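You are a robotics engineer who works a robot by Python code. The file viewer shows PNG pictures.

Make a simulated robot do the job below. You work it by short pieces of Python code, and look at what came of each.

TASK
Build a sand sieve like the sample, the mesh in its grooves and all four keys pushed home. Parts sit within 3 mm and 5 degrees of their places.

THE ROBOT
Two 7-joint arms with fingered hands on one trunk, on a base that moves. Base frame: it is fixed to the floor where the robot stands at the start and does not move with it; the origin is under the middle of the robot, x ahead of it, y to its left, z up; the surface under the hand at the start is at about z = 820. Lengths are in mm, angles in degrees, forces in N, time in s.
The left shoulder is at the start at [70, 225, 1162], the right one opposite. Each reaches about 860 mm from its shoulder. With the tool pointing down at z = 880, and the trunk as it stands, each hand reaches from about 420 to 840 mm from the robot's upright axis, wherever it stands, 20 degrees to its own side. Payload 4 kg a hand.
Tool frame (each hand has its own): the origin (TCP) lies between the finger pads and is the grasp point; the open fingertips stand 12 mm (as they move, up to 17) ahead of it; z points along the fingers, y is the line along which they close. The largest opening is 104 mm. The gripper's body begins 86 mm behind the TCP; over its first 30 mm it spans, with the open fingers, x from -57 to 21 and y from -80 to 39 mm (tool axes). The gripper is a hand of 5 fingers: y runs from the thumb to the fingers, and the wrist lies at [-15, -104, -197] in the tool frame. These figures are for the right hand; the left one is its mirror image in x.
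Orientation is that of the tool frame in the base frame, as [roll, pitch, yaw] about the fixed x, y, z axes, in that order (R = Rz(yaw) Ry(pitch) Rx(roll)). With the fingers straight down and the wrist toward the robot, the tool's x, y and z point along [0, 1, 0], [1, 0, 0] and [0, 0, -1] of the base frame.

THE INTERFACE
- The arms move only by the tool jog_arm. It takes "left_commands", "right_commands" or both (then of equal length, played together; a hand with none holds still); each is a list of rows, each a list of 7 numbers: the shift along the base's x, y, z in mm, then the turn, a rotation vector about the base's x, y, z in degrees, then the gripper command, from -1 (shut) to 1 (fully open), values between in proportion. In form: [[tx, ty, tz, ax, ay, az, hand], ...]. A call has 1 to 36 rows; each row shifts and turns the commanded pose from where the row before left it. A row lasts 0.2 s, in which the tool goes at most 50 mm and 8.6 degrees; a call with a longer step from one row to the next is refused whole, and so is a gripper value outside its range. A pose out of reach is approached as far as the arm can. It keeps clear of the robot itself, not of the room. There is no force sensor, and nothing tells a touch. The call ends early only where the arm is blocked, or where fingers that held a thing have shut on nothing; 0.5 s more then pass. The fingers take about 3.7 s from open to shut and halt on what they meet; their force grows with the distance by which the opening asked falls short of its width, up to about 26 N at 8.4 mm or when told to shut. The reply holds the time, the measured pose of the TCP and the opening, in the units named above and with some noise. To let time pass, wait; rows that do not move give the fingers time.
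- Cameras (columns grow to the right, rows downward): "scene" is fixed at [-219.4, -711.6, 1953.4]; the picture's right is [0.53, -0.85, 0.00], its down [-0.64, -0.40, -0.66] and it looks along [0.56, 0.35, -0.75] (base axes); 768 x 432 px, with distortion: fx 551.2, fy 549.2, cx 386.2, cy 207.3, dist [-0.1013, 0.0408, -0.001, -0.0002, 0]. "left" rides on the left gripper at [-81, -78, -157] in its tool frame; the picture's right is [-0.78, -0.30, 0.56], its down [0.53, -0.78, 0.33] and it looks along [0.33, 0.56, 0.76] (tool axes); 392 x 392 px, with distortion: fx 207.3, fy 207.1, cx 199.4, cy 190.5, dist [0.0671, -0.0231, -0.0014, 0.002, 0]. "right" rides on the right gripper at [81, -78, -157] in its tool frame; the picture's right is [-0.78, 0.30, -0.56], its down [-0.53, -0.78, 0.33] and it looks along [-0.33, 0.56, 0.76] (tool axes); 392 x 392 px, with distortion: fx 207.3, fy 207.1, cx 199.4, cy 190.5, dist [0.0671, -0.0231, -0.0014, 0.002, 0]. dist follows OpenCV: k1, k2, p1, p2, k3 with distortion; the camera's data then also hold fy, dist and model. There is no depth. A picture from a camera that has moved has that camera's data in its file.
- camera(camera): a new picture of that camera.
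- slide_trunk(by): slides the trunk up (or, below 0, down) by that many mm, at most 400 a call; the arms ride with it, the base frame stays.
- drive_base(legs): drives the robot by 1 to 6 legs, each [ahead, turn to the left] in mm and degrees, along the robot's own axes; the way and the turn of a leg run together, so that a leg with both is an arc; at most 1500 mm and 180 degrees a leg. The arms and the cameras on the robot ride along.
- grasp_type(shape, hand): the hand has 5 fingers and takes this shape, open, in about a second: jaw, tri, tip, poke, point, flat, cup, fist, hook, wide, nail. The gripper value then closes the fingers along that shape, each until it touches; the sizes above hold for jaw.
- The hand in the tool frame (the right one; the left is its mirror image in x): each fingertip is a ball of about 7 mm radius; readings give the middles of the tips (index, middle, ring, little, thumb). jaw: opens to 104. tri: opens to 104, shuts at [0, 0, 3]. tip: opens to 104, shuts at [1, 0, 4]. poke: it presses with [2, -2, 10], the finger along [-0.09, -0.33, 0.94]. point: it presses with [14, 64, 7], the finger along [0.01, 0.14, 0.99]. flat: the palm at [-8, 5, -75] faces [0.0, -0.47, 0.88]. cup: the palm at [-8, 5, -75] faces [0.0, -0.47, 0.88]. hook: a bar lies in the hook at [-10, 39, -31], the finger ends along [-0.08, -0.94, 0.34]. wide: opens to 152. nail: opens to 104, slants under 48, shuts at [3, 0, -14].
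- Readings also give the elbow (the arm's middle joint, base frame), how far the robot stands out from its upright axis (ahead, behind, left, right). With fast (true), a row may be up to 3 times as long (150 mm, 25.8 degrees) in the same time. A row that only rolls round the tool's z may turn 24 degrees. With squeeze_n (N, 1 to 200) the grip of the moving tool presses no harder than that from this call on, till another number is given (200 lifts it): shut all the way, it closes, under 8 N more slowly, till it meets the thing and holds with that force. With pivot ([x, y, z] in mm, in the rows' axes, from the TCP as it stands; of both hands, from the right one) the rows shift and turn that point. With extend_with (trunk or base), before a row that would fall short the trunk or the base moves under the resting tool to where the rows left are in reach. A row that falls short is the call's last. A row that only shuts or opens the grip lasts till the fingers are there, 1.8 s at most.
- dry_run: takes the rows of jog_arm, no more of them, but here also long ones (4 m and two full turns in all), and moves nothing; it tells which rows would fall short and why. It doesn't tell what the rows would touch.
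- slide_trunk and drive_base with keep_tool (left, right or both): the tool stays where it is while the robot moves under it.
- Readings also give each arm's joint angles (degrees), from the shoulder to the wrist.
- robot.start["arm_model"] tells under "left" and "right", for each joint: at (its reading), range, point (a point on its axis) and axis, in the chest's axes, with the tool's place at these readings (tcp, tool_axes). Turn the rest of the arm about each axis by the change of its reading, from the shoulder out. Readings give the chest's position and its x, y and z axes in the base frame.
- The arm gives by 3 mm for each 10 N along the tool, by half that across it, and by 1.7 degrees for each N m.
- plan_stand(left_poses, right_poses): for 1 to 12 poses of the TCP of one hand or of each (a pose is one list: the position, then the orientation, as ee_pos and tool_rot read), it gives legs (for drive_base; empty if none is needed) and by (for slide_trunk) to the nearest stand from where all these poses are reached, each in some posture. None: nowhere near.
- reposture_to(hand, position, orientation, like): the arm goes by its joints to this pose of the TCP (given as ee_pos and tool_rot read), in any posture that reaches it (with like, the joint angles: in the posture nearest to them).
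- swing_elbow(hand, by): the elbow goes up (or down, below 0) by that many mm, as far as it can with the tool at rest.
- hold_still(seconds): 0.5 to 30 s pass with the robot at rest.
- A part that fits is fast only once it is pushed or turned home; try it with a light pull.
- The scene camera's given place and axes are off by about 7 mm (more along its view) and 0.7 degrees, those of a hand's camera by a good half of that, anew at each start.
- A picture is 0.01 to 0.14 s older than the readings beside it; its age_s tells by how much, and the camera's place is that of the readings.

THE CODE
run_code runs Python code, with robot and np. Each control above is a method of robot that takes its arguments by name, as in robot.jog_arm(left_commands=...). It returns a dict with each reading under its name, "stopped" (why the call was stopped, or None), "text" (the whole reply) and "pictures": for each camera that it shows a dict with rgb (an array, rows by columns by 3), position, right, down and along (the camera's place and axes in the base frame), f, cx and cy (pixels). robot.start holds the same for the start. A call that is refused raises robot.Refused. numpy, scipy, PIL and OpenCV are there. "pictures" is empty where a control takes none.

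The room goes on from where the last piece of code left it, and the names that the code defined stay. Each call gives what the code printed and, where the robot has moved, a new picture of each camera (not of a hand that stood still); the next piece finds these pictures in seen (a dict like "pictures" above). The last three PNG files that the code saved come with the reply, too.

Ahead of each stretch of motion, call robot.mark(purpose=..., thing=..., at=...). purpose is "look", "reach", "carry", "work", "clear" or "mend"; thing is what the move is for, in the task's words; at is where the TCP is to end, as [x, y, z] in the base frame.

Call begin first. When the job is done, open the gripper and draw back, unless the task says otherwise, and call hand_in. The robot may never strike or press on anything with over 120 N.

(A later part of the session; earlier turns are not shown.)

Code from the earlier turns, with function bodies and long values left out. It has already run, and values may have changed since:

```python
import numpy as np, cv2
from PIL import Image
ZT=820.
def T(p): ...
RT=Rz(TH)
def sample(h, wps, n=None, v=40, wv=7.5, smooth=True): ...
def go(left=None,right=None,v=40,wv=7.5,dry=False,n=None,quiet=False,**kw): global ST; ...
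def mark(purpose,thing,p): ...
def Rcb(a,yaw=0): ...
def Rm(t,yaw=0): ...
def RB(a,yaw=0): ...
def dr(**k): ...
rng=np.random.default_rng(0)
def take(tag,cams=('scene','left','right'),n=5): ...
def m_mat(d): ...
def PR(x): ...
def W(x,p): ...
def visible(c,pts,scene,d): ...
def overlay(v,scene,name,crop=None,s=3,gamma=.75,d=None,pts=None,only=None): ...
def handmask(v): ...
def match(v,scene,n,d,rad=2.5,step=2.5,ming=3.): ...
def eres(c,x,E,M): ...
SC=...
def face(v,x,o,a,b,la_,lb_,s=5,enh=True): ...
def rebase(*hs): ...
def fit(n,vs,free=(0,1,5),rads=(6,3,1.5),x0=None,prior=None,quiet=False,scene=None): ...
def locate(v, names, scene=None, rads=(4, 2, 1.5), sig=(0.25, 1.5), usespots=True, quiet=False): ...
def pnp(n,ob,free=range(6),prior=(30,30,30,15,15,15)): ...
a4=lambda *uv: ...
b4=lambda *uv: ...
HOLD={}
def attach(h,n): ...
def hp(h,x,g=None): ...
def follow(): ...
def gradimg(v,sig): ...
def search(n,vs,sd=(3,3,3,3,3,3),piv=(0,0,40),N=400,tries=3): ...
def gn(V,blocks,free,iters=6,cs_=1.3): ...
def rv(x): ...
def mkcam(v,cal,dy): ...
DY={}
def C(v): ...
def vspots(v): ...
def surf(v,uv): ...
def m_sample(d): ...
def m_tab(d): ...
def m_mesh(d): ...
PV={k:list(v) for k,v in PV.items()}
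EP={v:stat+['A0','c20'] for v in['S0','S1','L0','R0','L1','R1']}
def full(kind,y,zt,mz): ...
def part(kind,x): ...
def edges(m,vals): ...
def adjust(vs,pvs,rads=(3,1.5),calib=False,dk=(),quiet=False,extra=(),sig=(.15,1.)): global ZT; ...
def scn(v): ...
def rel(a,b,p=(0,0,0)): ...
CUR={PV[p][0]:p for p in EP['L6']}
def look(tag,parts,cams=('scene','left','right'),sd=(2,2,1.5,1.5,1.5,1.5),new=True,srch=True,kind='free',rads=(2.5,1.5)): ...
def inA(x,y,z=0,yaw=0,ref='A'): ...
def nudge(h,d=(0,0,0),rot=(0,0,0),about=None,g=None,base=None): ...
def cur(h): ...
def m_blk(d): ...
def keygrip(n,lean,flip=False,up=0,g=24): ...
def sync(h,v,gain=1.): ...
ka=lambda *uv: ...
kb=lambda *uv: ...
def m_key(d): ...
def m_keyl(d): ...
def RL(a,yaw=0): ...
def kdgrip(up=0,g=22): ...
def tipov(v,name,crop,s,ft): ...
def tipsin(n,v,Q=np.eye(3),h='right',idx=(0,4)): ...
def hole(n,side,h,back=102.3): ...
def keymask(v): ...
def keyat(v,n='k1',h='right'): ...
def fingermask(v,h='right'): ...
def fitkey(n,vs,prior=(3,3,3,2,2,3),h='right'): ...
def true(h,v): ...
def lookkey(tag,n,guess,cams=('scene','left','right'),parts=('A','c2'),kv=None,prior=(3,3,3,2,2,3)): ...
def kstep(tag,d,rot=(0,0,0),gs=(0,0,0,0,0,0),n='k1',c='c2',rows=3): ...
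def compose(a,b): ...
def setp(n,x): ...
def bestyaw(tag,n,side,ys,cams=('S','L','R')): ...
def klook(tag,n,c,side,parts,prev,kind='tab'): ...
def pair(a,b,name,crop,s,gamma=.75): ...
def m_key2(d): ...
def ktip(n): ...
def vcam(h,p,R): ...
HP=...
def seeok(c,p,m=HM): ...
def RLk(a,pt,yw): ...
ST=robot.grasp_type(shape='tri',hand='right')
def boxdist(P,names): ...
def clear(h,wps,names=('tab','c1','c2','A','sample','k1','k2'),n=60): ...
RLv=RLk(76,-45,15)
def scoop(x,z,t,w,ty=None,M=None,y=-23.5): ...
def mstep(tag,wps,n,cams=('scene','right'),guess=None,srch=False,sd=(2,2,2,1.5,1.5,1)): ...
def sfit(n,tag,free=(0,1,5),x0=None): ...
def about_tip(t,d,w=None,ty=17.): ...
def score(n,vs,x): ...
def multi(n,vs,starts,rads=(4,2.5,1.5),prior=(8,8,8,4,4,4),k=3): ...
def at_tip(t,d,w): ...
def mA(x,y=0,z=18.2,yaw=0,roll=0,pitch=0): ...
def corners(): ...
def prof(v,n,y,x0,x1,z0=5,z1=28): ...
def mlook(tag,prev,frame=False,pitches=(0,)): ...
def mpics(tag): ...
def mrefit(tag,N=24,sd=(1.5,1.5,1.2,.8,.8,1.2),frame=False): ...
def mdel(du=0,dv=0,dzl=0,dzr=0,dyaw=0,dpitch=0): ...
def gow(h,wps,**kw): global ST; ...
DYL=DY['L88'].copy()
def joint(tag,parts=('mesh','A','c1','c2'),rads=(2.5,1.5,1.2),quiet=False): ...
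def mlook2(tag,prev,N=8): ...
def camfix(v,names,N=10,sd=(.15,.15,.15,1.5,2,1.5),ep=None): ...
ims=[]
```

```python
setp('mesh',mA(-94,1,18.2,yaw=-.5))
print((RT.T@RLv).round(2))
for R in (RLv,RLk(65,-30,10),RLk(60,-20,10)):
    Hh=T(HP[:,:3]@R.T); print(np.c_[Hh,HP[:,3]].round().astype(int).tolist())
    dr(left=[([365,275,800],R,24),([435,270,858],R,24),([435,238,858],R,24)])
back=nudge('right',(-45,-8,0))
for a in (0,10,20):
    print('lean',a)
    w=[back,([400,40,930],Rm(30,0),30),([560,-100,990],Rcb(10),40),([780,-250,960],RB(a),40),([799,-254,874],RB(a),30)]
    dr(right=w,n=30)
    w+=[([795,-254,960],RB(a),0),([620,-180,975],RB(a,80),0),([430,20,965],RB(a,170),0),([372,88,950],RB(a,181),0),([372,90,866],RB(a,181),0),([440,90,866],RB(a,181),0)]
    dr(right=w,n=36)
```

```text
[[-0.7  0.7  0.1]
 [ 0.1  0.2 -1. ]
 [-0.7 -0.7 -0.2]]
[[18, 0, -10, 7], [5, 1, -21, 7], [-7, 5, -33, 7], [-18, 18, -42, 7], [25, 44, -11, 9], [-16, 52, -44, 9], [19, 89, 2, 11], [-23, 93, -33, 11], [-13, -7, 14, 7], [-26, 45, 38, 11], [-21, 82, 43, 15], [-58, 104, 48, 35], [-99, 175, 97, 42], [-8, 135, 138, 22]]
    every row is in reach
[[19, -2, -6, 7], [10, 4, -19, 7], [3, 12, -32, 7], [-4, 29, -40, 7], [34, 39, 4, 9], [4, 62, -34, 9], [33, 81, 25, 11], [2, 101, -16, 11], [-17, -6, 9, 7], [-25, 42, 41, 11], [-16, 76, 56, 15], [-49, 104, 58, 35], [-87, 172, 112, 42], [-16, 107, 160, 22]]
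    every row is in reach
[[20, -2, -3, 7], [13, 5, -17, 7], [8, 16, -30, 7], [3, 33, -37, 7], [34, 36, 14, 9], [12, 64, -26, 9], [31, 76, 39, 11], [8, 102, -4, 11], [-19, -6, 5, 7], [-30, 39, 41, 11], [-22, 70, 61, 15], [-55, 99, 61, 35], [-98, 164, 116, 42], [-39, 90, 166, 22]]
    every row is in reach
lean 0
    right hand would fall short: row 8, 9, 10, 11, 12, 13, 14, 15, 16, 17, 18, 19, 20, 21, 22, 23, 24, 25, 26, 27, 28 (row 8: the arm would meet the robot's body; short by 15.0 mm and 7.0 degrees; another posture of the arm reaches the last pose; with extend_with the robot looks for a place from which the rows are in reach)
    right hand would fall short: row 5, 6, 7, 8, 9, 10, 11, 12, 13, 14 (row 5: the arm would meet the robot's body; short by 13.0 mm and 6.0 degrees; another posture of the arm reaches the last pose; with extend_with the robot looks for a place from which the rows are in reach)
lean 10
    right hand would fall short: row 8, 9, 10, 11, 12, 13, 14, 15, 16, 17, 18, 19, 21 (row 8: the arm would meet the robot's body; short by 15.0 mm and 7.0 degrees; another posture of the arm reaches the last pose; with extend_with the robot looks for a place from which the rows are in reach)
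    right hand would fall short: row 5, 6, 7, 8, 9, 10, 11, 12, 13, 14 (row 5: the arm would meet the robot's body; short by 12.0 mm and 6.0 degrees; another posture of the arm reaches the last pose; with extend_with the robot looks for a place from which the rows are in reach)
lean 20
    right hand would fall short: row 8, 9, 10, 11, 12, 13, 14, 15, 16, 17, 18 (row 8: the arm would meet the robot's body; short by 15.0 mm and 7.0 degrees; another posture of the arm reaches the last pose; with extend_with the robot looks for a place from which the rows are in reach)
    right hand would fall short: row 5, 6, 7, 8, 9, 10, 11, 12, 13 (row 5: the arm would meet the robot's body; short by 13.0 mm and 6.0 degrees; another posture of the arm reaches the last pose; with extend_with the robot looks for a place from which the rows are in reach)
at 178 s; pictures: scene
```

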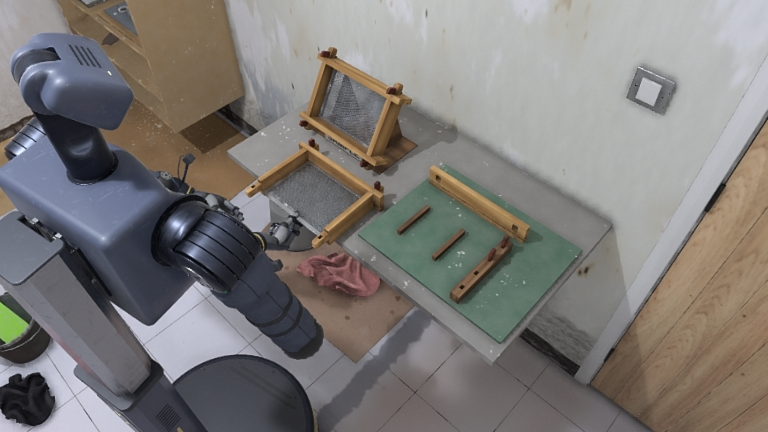

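```python
print(ST['right_joint angles'],ST['right_elbow'])
for a in (0,10):
  for mid in ([(cur('right')[0]+[-40,-15,90],None,22),([520,-130,970],Rm(40,-5),30),([650,-230,975],Rcb(10),40)],[(cur('right')[0]+[-30,-15,90],Rm(0,5),22),([560,-130,970],Rcb(60,20),30),([690,-230,975],Rcb(15,-40),40)]):
    print('lean',a)
    w=[back]+mid+[([790,-252,940],RB(a),40),([799,-254,874],RB(a),30)]
    dr(right=w,n=30)
    w+=[([795,-254,960],RB(a),0),([620,-180,975],RB(a,80),0),([430,20,965],RB(a,170),0),([372,88,950],RB(a,181),0),([372,90,866],RB(a,181),0),([440,90,866],RB(a,181),0)]
    dr(right=w,n=36)
```

```text
[10.3, 14.3, -71.4, 94.2, -49.5, -69.6, -95.7] [132.6, -289.1, 954.7]
lean 0
    every row is in reach
    every row is in reach
lean 0
    every row is in reach
    every row is in reach
lean 10
    every row is in reach
    every row is in reach
lean 10
    every row is in reach
    every row is in reach
at 178 s; pictures: scene
```

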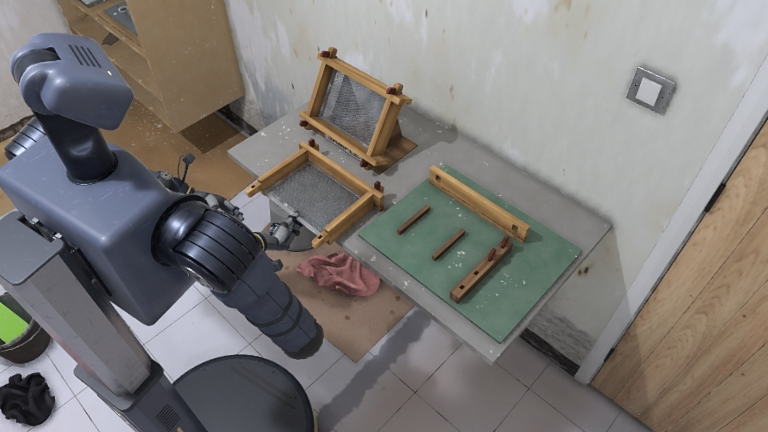

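```python
mark('clear','mesh',back[0])
go(right=[(None,None,22)],n=1,quiet=True); HOLD.pop('right')
RLp=RLk(65,-30,10)
wl=[([372,280,805],RLk(70,-37,12),24),([425,285,842],RLp,24),([439,258,847],RLp,24)]
clear('left',wl)
mark('reach','left cross bar, to close it onto the mesh',[439,245,847])
go(left=wl,right=[back],v=20)
def flook(tag,prev,parts=('A','c1','c2'),fixL=True,fixR=True,new=True):
    global DYL
    if new:
        take(tag); follow()
        for k in 'LR': DY[k+str(tag)]=DY[k+str(prev)].copy()
    for k in 'SLR': EP[k+str(tag)]=list(CUR.values())
    nm=['A','c1','c2','sample','tab','mat','mesh']
    if fixL: camfix('L%d'%tag,nm,N=5); DYL=DY['L%d'%tag].copy()
    if fixR: camfix('R%d'%tag,nm,N=5)
    joint(tag,parts); frame()
def frame(): print('yaws',(rel('A','c1')[1][2]%360-180).round(2),rel('A','c2')[1][2].round(2),'tips',rel('A','c1',(131,0,39))[0],rel('A','c2',(-131,0,39))[0],'mesh',rel('A','mesh'))
flook(96,95); print(tipsin('c1','L96',h='left',idx=(0,1,4)),true('left','L96')[0])
overlay('R96',SC,'r.png',crop=(0,100,330,350),s=3.6,only=['mesh','c1','c2','A']); overlay('L96',SC,'l.png',s=2.5)
```

```text
left {'tab': (19, 59, 4), 'c1': (14, 59, 8), 'c2': (276, 0, 8), 'A': (137, 59, 4), 'sample': (178, 59, 6), 'k1': (330, 59, 0), 'k2': (163, 59, 4)}
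left T [440.1 256.7 845.8] err [ 1.1 -1.3 -1.2] rot [0.2 0.1 0.1] w 24.9 q [32, 53, -64, 86, -62, 31, -154]
right T [404.3  70.6 835.9] err [-4.4  2.1 -0.5] rot [-0.3 -0.1 -0.3] w 21.0 q [6, 16, -75, 98, -54, -74, -94]
t 181.4 chest [-0.3, -0.0, 1273.3] stopped None
[(481, [0.02, 0.09, -0.13, -1.2, -4.61, 1.27]), (481, [0.02, 0.09, -0.13, -1.2, -4.61, 1.27])] 480
[(364, [0.01, -0.04, 0.27, 1.9, -1.81, 2.84]), (357, [-0.07, -0.08, -0.15, 1.53, 0.38, 2.78])] 356
L96 [0.07, 0.06, -0.16, -0.88, -4.48, 1.27]; R96 [-0.02, -0.06, 0.03, 1.99, -0.47, 2.85]; 
A_96 [626.12, 95.04, 824.11, 0.0, 0.0, 1.43] sd [0.11, 0.11, 0.05] [('S96', 88, 0.1), ('L96', 134, 0.13), ('R96', 24, 0.14)]
c1_96 [529.13, 223.04, 824.11, 0.0, 0.0, 180.01] sd [0.14, 0.11, 0.05] [('S96', 50, 0.23), ('L96', 201, 0.13), ('R96', 22, 0.32)]
c2_96 [535.96, -36.21, 824.11, 0.0, 0.0, 1.91] sd [0.25, 0.15, 0.08] [('S96', 65, 0.15), ('L96', 109, 0.13), ('R96', 57, 0.12)]
yaws -1.42 0.48 tips [-224.7  133.6   39. ] [-224.4 -130.1   39. ] mesh (array([-94.5,   0.8,  18.2]), array([ 0. ,  0. , -0.5]))
[[ 70.  -28.4  17.3]
 [ 79.  -33.6   4.9]
 [107.  -24.4  32.3]] [439.9 253.6 847.7]
at 181 s; pictures: scene, right, left, r.png, l.png
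```

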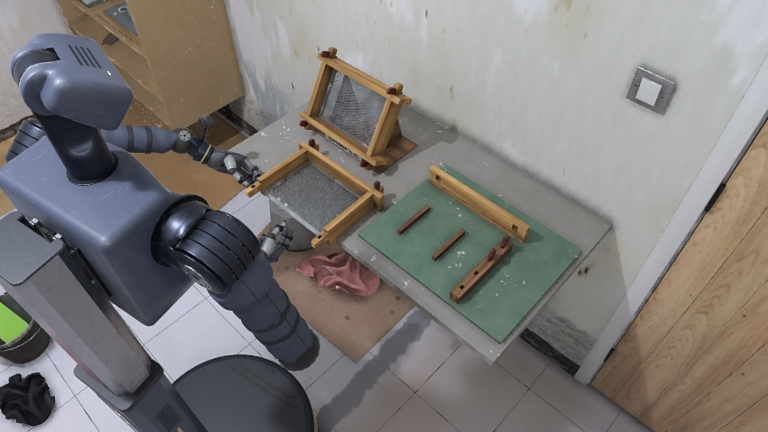

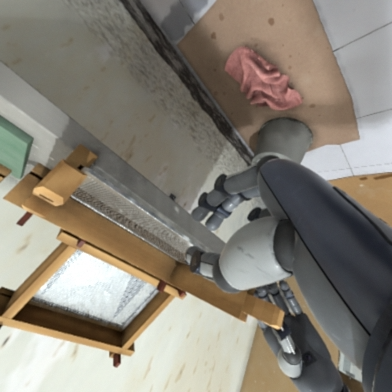

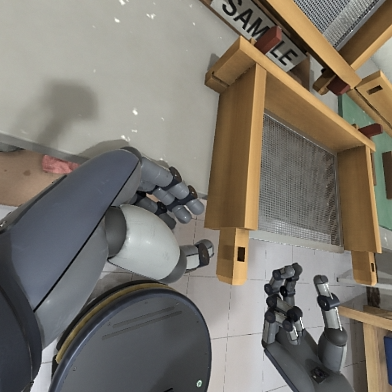

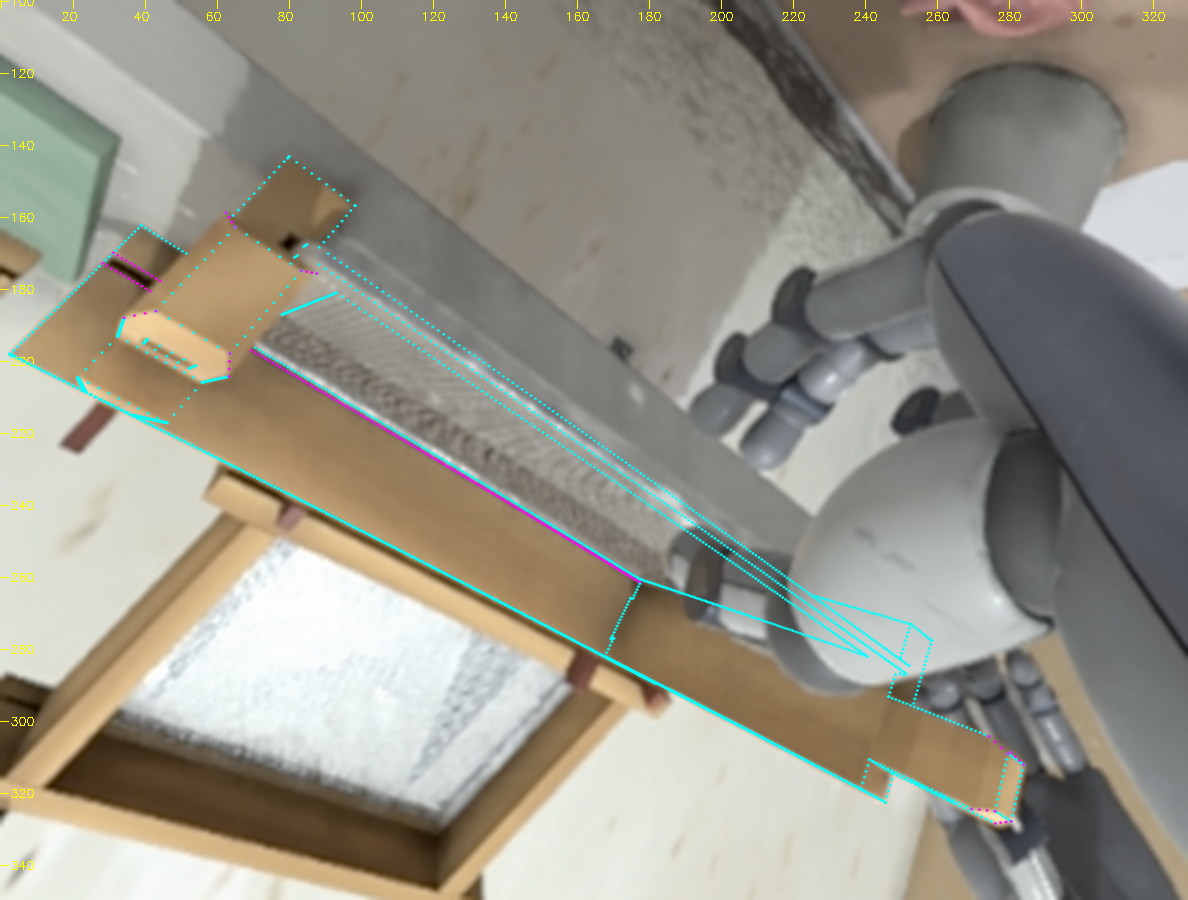

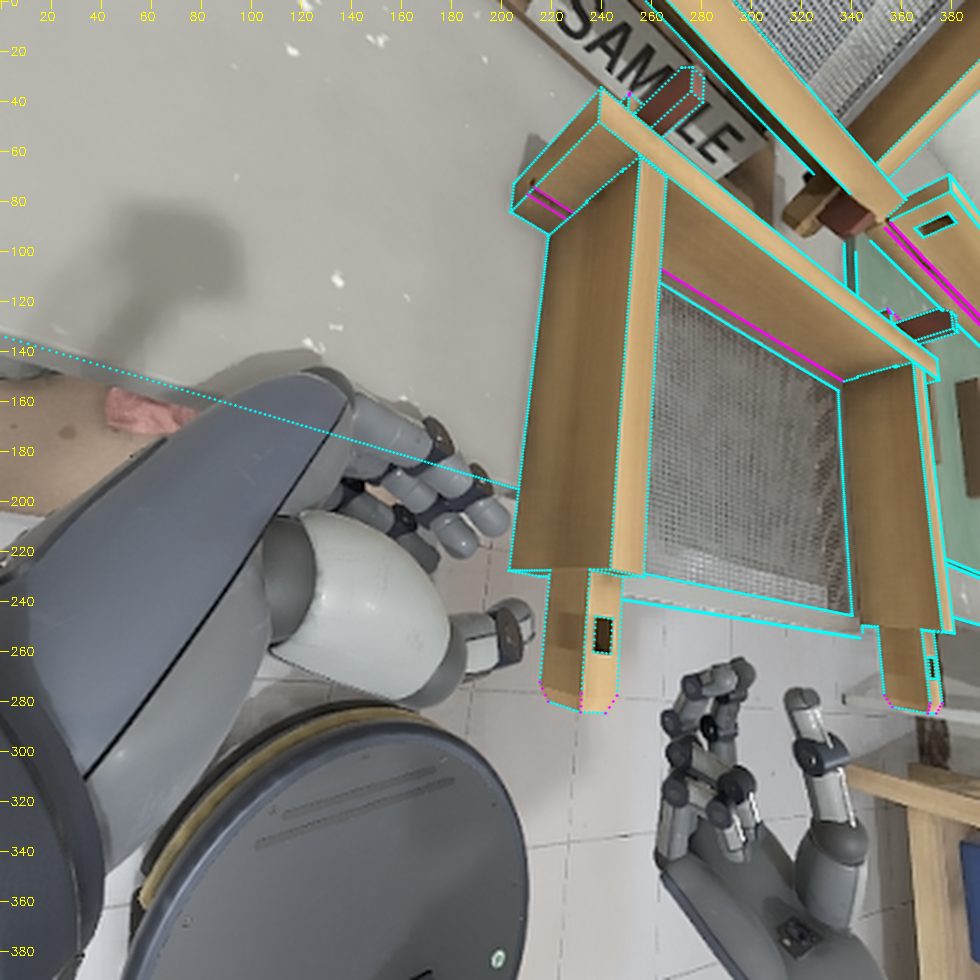

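```python
w=nudge('left',(0,-15.5,3)); mark('work','close the left cross bar onto the mesh',w[0])
go(left=[nudge('left',(0,-7,3)),w],n=4,quiet=True)
take(97)
for k in 'LR': DY[k+'97']=DY[k+'96'].copy()
for k in 'SLR': EP[k+'97']=list(CUR.values())
camfix('L97',['A','c2','sample','tab','mat'],N=3)
x=bestyaw(97,'c1',1,np.arange(-1.4,1.2,.2),cams=('S','L')); x[0]-=.7; setp('c1',x)
flook(97,96,new=False); print(tipsin('c1','L97',h='left',idx=(0,1,4)),true('left','L97')[0]); overlay('L97',SC,'l.png',crop=(170,20,392,300),s=3.5)
```

```text
[(301, [0.19, -0.01, -0.13, -1.55, -2.58, 1.27]), (301, [0.19, -0.0, -0.13, -1.55, -2.58, 1.28])] 237
[(77, -1.4), (83, -1.2), (98, -1.0), (123, -0.8), (168, -0.6000000000000001), (189, -0.40000000000000013), (148, -0.20000000000000018), (115, -2.220446049250313e-16), (90, 0.19999999999999973), (76, 0.3999999999999997), (72, 0.5999999999999996), (65, 0.7999999999999994), (65, 0.9999999999999996)]
[(501, [0.1, 0.01, -0.16, -0.85, -3.01, 0.8]), (501, [0.1, 0.01, -0.16, -0.85, -3.01, 0.8])] 501
[(375, [-0.01, -0.07, 0.03, 2.5, -0.02, 2.81]), (364, [0.01, -0.06, 0.22, 2.74, -0.93, 2.76])] 312
L97 [0.1, 0.02, -0.19, -0.84, -2.9, 0.78]; R97 [-0.0, -0.05, 0.05, 2.23, -0.19, 2.84]; 
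A_97 [626.11, 95.01, 824.11, 0.0, 0.0, 1.44] sd [0.11, 0.11, 0.05] [('S97', 90, 0.1), ('L97', 135, 0.13), ('R97', 24, 0.17)]
c1_97 [529.1, 221.41, 824.11, 0.0, 0.0, 180.91] sd [0.15, 0.11, 0.05] [('S97', 47, 0.22), ('L97', 184, 0.15), ('R97', 22, 0.19)]
c2_97 [536.02, -36.27, 824.11, 0.0, 0.0, 1.97] sd [0.24, 0.15, 0.08] [('S97', 65, 0.18), ('L97', 111, 0.14), ('R97', 58, 0.13)]
yaws -0.53 0.53 tips [-224.8  130.    39. ] [-224.3 -130.2   39. ] mesh (array([-94.5,   0.8,  18.2]), array([ 0. ,  0. , -0.5]))
[[ 69.8 -17.9  21. ]
 [ 78.8 -23.2   8.6]
 [106.8 -14.5  36. ]] [439.8 240.3 851.4]
at 183 s; pictures: scene, left, l.png
```

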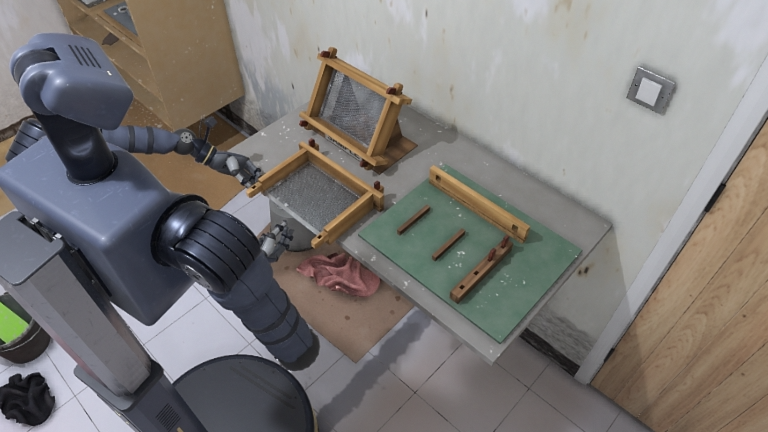

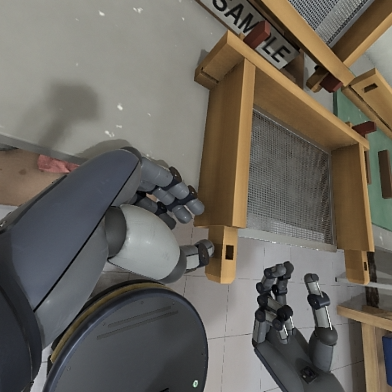

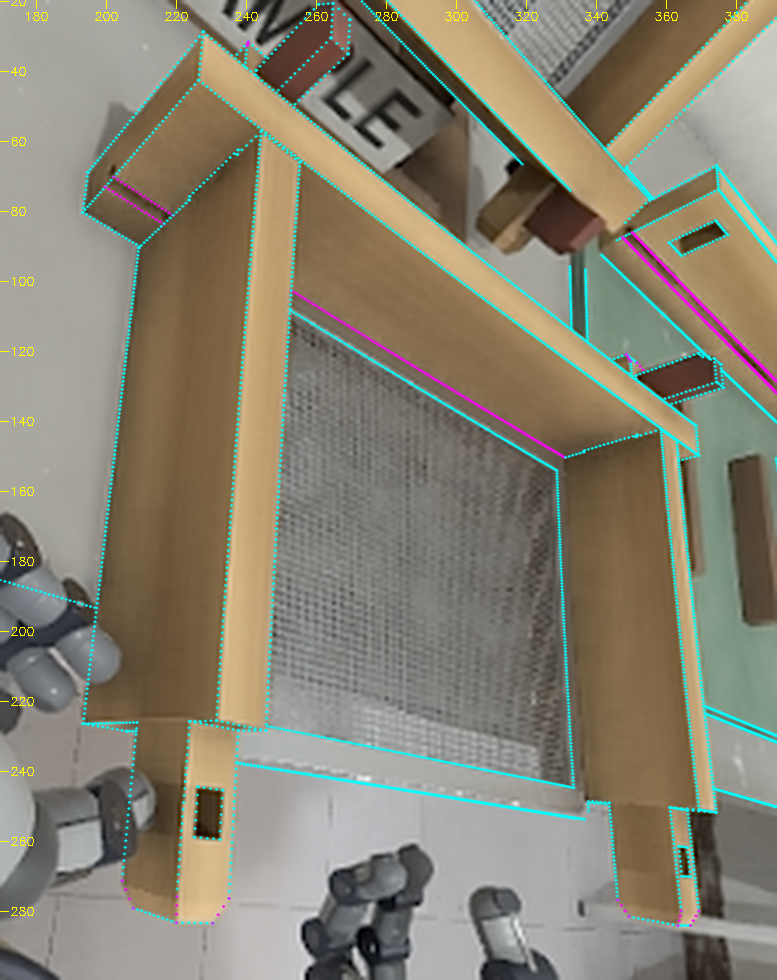

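```python
go(left=[nudge('left',(0,-3.8,0))],n=2,quiet=True)
take(98)
for k in 'LR': DY[k+'98']=DY[k+'97'].copy()
for k in 'SLR': EP[k+'98']=list(CUR.values())
camfix('L98',['A','c2','sample','tab','mat'],N=3)
x=bestyaw(98,'c1',1,np.arange(-.6,1.2,.2),cams=('S','L')); x[0]-=.7; setp('c1',x); setp('mesh',mA(-94.3,0,18.2,yaw=.1))
flook(98,97,new=False); overlay('L98',SC,'l.png',crop=(170,20,392,300),s=3.5)
```

```text
[(299, [0.14, -0.03, -0.09, -0.78, -4.73, 2.31]), (299, [0.14, -0.03, -0.09, -0.78, -4.73, 2.31])] 299
[(68, -0.6), (81, -0.39999999999999997), (78, -0.19999999999999996), (82, 1.1102230246251565e-16), (87, 0.20000000000000007), (96, 0.4), (115, 0.6000000000000002), (146, 0.8000000000000002), (135, 1.0)]
[(443, [-0.01, -0.06, -0.13, 0.01, -5.14, 1.51]), (443, [-0.01, -0.06, -0.13, 0.01, -5.13, 1.5])] 443
[(377, [-0.01, -0.08, 0.08, 2.81, -0.26, 2.85]), (377, [-0.0, -0.08, 0.08, 2.81, -0.26, 2.86])] 297
L98 [-0.01, -0.05, -0.16, 0.01, -4.92, 1.47]; R98 [-0.02, -0.07, 0.02, 2.3, -0.06, 2.85]; 
A_98 [626.05, 95.14, 824.11, 0.0, 0.0, 1.48] sd [0.11, 0.11, 0.05] [('S98', 90, 0.11), ('L98', 133, 0.13), ('R98', 22, 0.16)]
c1_98 [529.14, 219.52, 824.11, 0.0, 0.0, 182.1] sd [0.15, 0.11, 0.06] [('S98', 46, 0.17), ('L98', 180, 0.35), ('R98', 29, 0.39)]
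c2_98 [536.06, -36.21, 824.11, 0.0, 0.0, 1.89] sd [0.23, 0.15, 0.08] [('S98', 67, 0.17), ('L98', 112, 0.14), ('R98', 66, 0.09)]
yaws 0.62 0.42 tips [-224.7  125.4   39. ] [-224.3 -129.9   39. ] mesh (array([-94.2,  -0.1,  18.2]), array([0. , 0. , 0.1]))
at 183 s; pictures: scene, left, l.png
```

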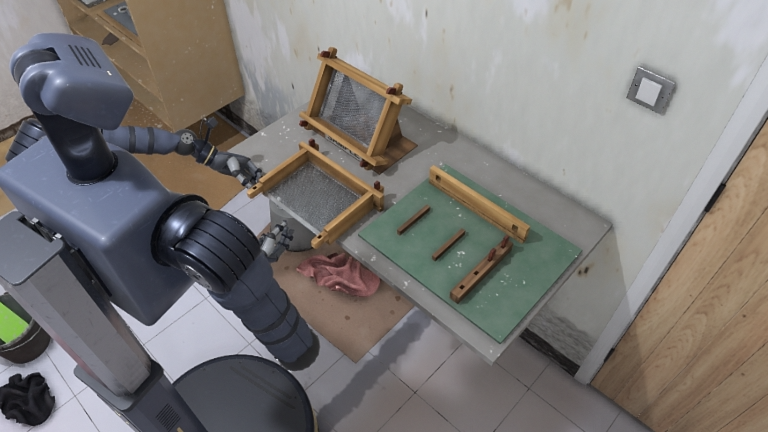

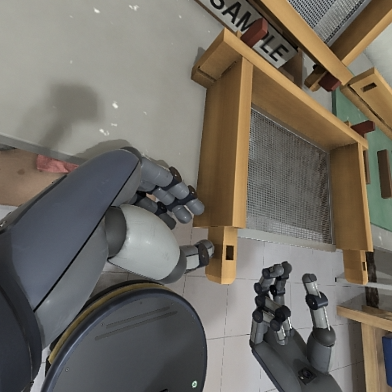

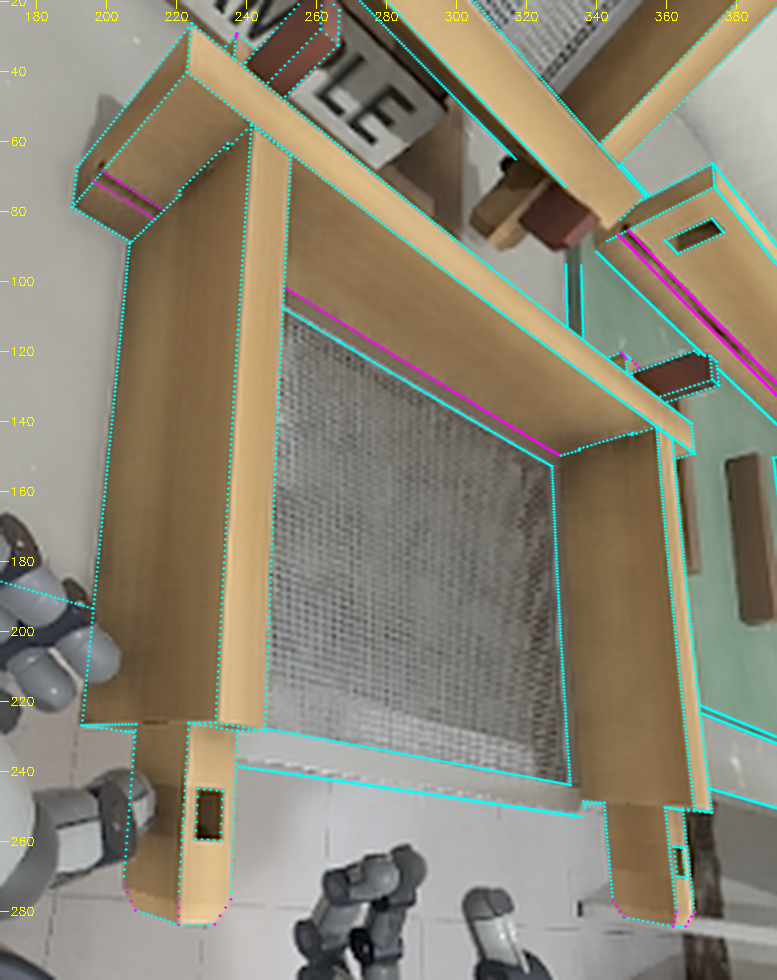

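```python
RBp=RB(0,-.28)
wr=[(cur('right')[0]+[12,-10,95],Rm(0,5),24),([560,-130,975],Rcb(60,20),30),([700,-230,975],Rcb(15,-45),40),([797,-253.9,925],RBp,40)]
wl=[nudge('left',(-2,20,-1)),([415,288,842],RLp,24)]
clear('right',wr,('tab','c1','c2','A','sample','k1','mesh','B')); dr(left=wl,right=wr); print(sample('right',wr,None,40,7.5))
```

```text
right {'tab': (56, 0, 0), 'c1': (95, 1, 3), 'c2': (43, 14, 0), 'A': (108, 30, 0), 'sample': (184, 18, 2), 'k1': (121, 31, 0), 'mesh': (17, 0, 0), 'B': (25, 59, 1)}
    every row is in reach
32
at 183 s; pictures: scene
```

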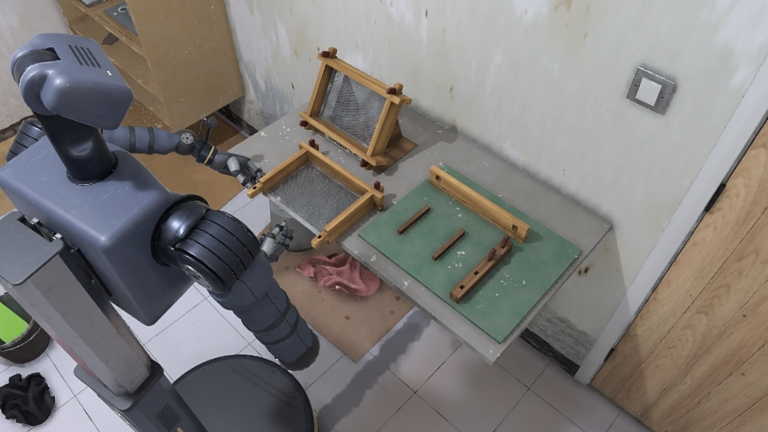

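```python
wr[0]=(cur('right')[0]+[5,-10,95],Rm(0,5),24)
mark('reach','second long side',[798.9,-253.9,874])
go(left=wl,right=wr,squeeze_n=16)
take(99); DY['L99']=DY['L96'].copy(); DY['R99']=np.zeros(6)
for k in 'SLR': EP[k+'99']=list(CUR.values())
camfix('R99',['B','mat','blk','tab','k3','k4','sample'],N=5); adjust(['R99'],[],(1.5,))
flook(99,98,new=False,fixR=False); print(tipsin('B','R99',idx=(0,1,4)),true('right','R99')[0],cur('right')[0])
overlay('R99',SC,'r.png',s=2.5); overlay('L99',SC,'l.png',crop=(170,20,392,300),s=3.5)
```

```text
left T [416.8 288.8 843.3] err [1.8 0.8 1.3] rot [0.2 0.  0.5] w 25.4 q [27, 57, -60, 86, -58, 34, -161]
right T [ 794.  -253.   924.3] err [-3.   0.9 -0.7] rot [ 0.4 -0.   0.2] w 38.5 q [50, 23, -8, 50, 20, -62, 4]
t 190.3 chest [-0.5, -0.6, 1273.5] stopped None
[(152, [-0.41, 0.36, -0.03, 1.05, 0.58, -0.47]), (138, [-0.05, 0.16, 0.12, 0.63, -0.15, 0.2])] 136
R99 [-0.32, 0.26, 0.01, 0.87, 0.41, -0.25]; 
[(453, [0.13, 0.06, -0.01, -0.61, -3.98, 1.81]), (453, [0.13, 0.06, -0.01, -0.62, -3.98, 1.81])] 453
L99 [0.1, 0.01, -0.06, -0.62, -3.66, 1.55]; R99 [-0.18, 0.24, 0.06, 0.79, 0.12, -0.1]; 
A_99 [626.04, 95.02, 824.11, 0.0, 0.0, 1.41] sd [0.13, 0.16, 0.06] [('S99', 87, 0.12), ('L99', 132, 0.14)]
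c1_99 [528.99, 220.0, 824.11, 0.0, 0.0, 181.95] sd [0.16, 0.13, 0.07] [('S99', 49, 0.26), ('L99', 189, 0.11)]
c2_99 [535.75, -36.18, 824.11, 0.0, 0.0, 1.78] sd [0.26, 0.23, 0.16] [('S99', 34, 0.09), ('L99', 97, 0.12)]
yaws 0.54 0.38 tips [-225.   126.1   39. ] [-224.5 -129.8   39. ] mesh (array([-94.2,  -0.1,  18.2]), array([0. , 0. , 0.1]))
[[ 24.7  10.5  88.4]
 [ 25.   -5.8  88.1]
 [-30.1   1.2  89.2]] [ 797.1 -252.3  924.8] [ 797.  -253.9  925. ]
at 190 s; pictures: scene, right, left, r.png, l.png
```

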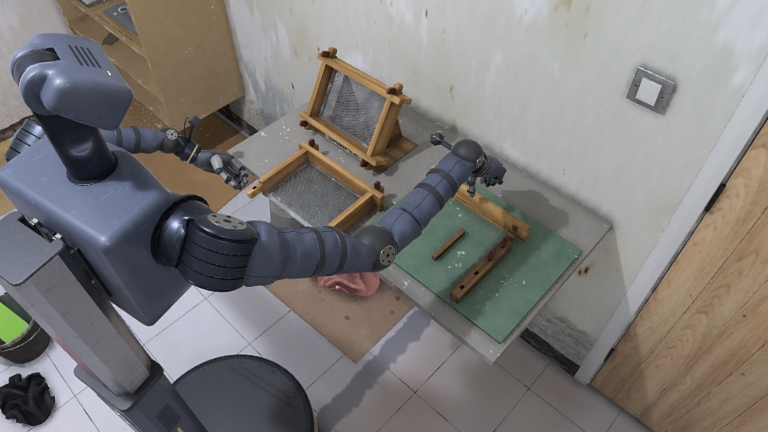

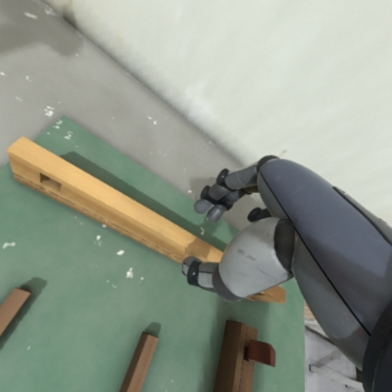

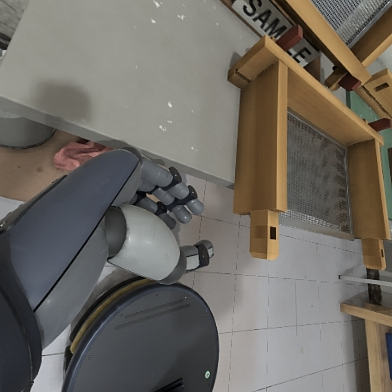

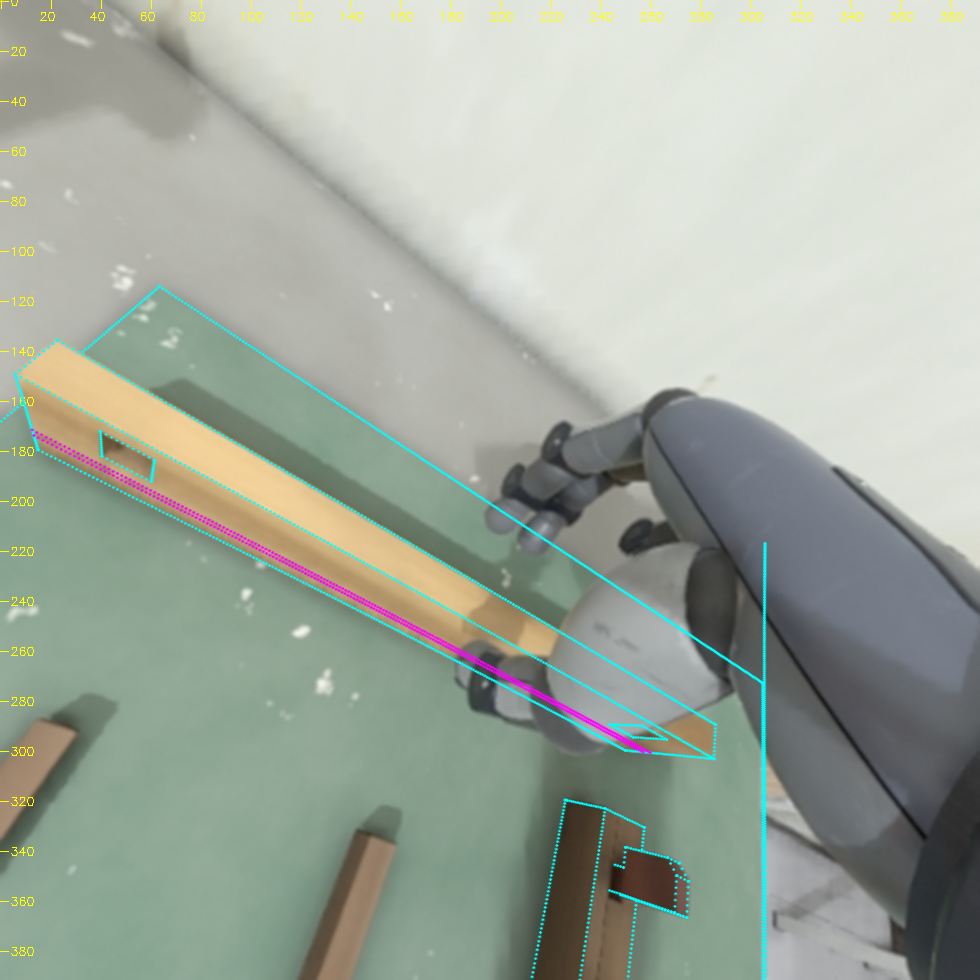

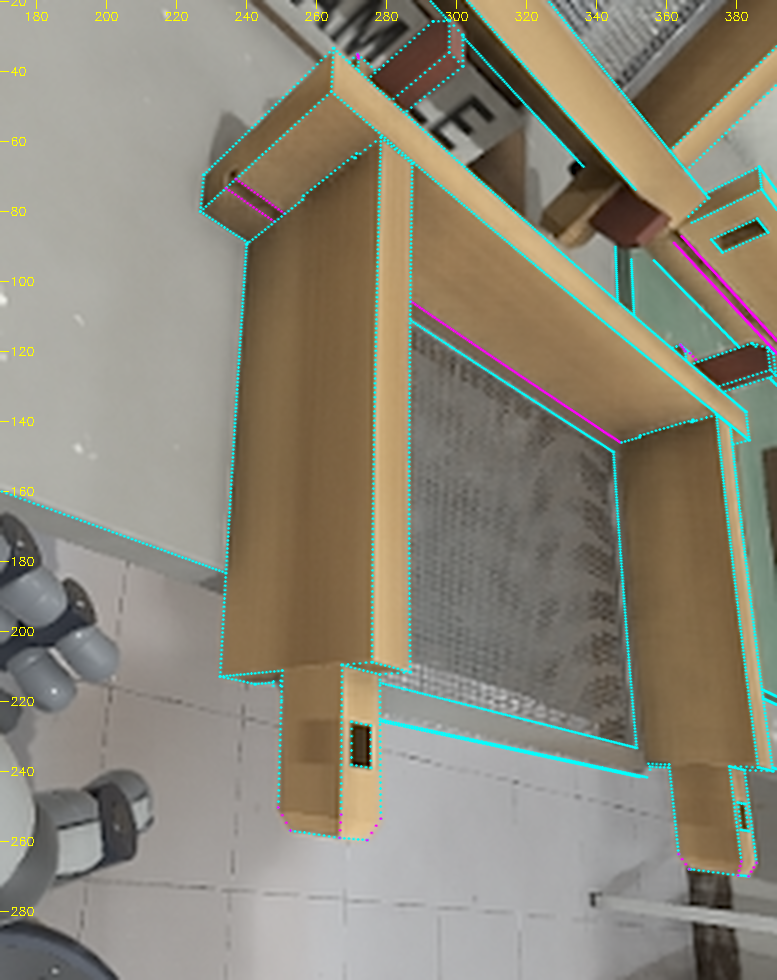

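```python
go(right=[nudge('right',(3.5,-1.7,-22),g=32),nudge('right',(3.5,-1.7,-50.5),g=26)],v=13,quiet=True)
go(right=[(None,None,0)],n=1,squeeze_n=16); print(ST['right_fingertips'])
take(100,('scene','right')); DY['R100']=DY['R99'].copy()
look(100,['B'],cams=('scene','right'),new=False,srch=False)
multi('B',['S100','R100'],[SC['B']+rng.normal(0,(1,1,.3,.3,1.5,1)) for i in range(8)],rads=(3,2,1.5),prior=(5,5,1,2,4,4))
look(100,['B'],cams=('scene','right'),new=False,srch=False)
print(tipsin('B','R100',idx=(0,1,4)),true('right','R100')[0],cur('right')[0]); overlay('R100',SC,'r.png',s=2.5)
```

```text
left T [417.2 288.9 843. ] err [2.2 0.9 1. ] rot [0.2 0.1 0.2] w 25.4 q [27, 57, -60, 86, -58, 34, -161]
right T [ 797.4 -253.2  872.3] err [-3.1  2.4 -2.2] rot [ 0.4 -0.   0.3] w 11.3 q [50, 21, -8, 41, 20, -54, 1]
t 193.4 chest [0.2, -0.5, 1273.5] stopped None
[[8.4, 12.0, 4.2], [-9.1, 11.8, 4.1], [-25.1, -6.5, -64.2], [-36.3, -6.8, -70.2], [0.3, -12.8, 2.4]]
R100 [-0.07, 0.08, 0.0, 1.51, 1.51, 0.23]; 
B_100 [800.11, -252.32, 827.99, 0.74, -0.47, 0.04] sd [0.39, 0.35, 0.46, 0.21, 0.45, 0.13] [('S100', 52, 0.18), ('R100', 64, 0.22)]
129.3 [797.06, -253.93, 832.11, -0.2, -0.52, -0.81]
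120.2 [797.51, -254.25, 832.04, -0.34, -0.91, -0.87]
89.7 [800.83, -252.46, 828.12, 1.41, -1.59, 0.32]
R100 [0.08, 0.03, 0.11, 1.24, 1.73, 0.7]; 
B_100 [796.84, -253.65, 832.67, -0.04, -0.6, -0.69] sd [0.18, 0.29, 0.31, 0.16, 0.18, 0.08] [('S100', 76, 0.11), ('R100', 133, 0.12)]
[[ 14.    9.5  36.8]
 [ 14.1  -8.   36.8]
 [-10.6   1.   38.8]] [ 798.6 -252.7  873.8] [ 800.5 -255.6  874.5]
at 193 s; pictures: scene, right, r.png
```

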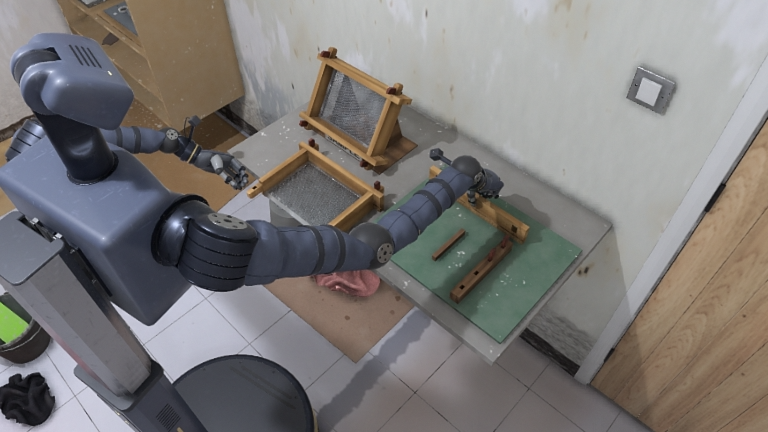

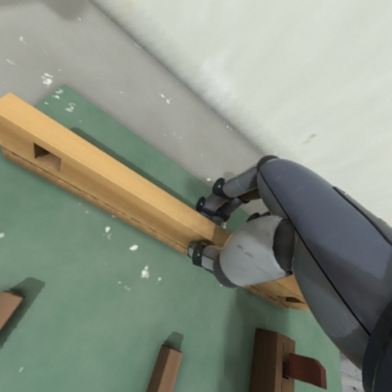

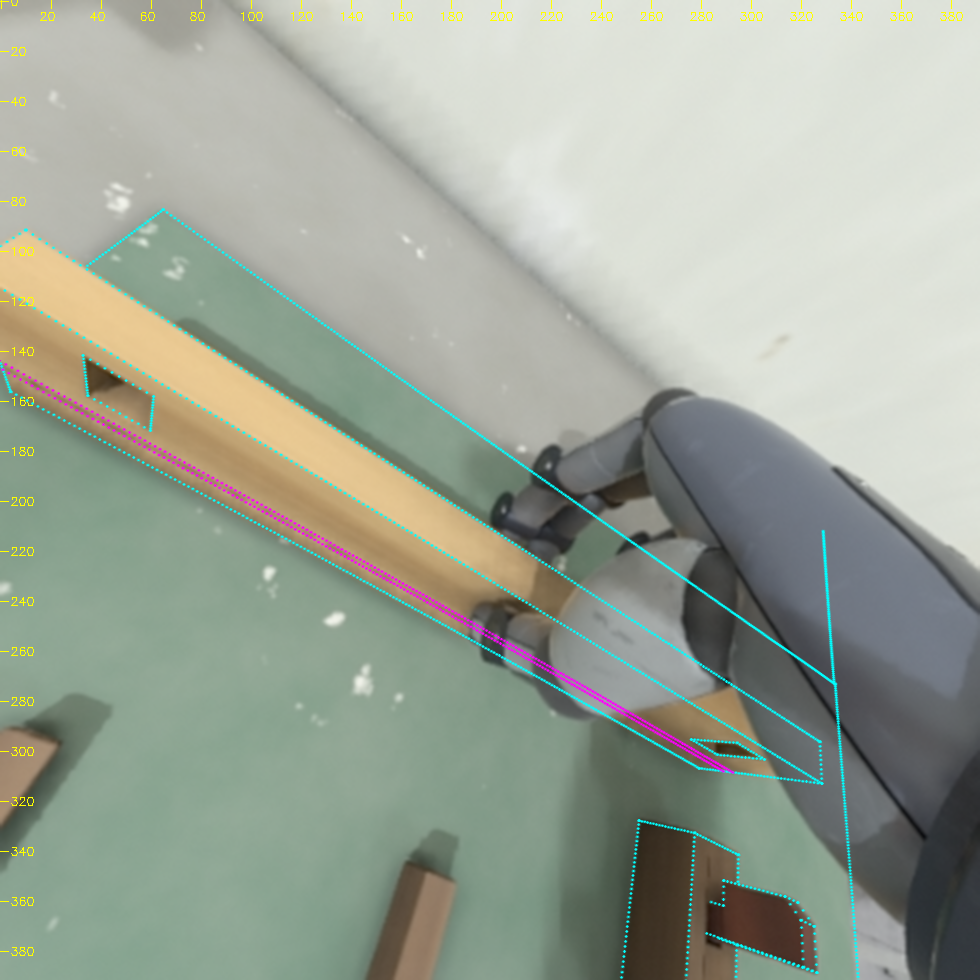

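```python
sync('right','R100'); attach('right','B')
def bA(x,y=-1.85,z=0,yaw=0,roll=0,pitch=0):
    m=np.array(inA(x,y,z,180+yaw)); m[3]=roll; m[4]=pitch; return m
t=hp('right',bA(-250,z=3),0); p0=cur('right')[0]
wp=[(p0+[-1,0,30],None,0),(p0+[-8,0,88],None,0),([620,-180,978],RB(0,80),0),([440,15,968],RB(0,168),0),(t[0]+[-4,-6,78],t[1],0),t]
dr(right=wp); print(sample('right',wp,None,40,7.5),t[0])
mark('carry','second long side',hp('right',bA(-186.7))[0])
go(right=wp,n=36)
take(101); follow(); DY['L101']=DYL.copy(); DY['R101']=np.zeros(6); PV['B_101']=['B','free',SC['B'].copy()]; CUR['B']='B_101'
for k in 'SLR': EP[k+'101']=list(CUR.values())
overlay('R101',SC,'r.png',s=2.5); overlay('L101',SC,'l.png',crop=(170,120,392,392),s=3.5); print(ST['right_fingertips'])
```

```text
every row is in reach
30 [374.   86.1 868.2]
left T [417.2 289.4 843. ] err [2.2 1.4 1. ] rot [0.2 0.1 0.2] w 25.4 q [28, 57, -60, 86, -58, 34, -161]
right T [373.3  85.7 868.5] err [-0.7 -0.4  0.3] rot [-0.1  0.3 -0.3] w 11.6 q [57, 12, -81, 79, 94, -95, -103]
t 201.1 chest [0.1, 0.2, 1273.5] stopped None
[[8.0, 13.1, 3.6], [-8.9, 12.0, 2.7], [-24.9, -3.7, -66.3], [-37.5, -6.3, -71.0], [0.3, -12.8, 2.4]]
at 201 s; pictures: scene, right, r.png, l.png
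```

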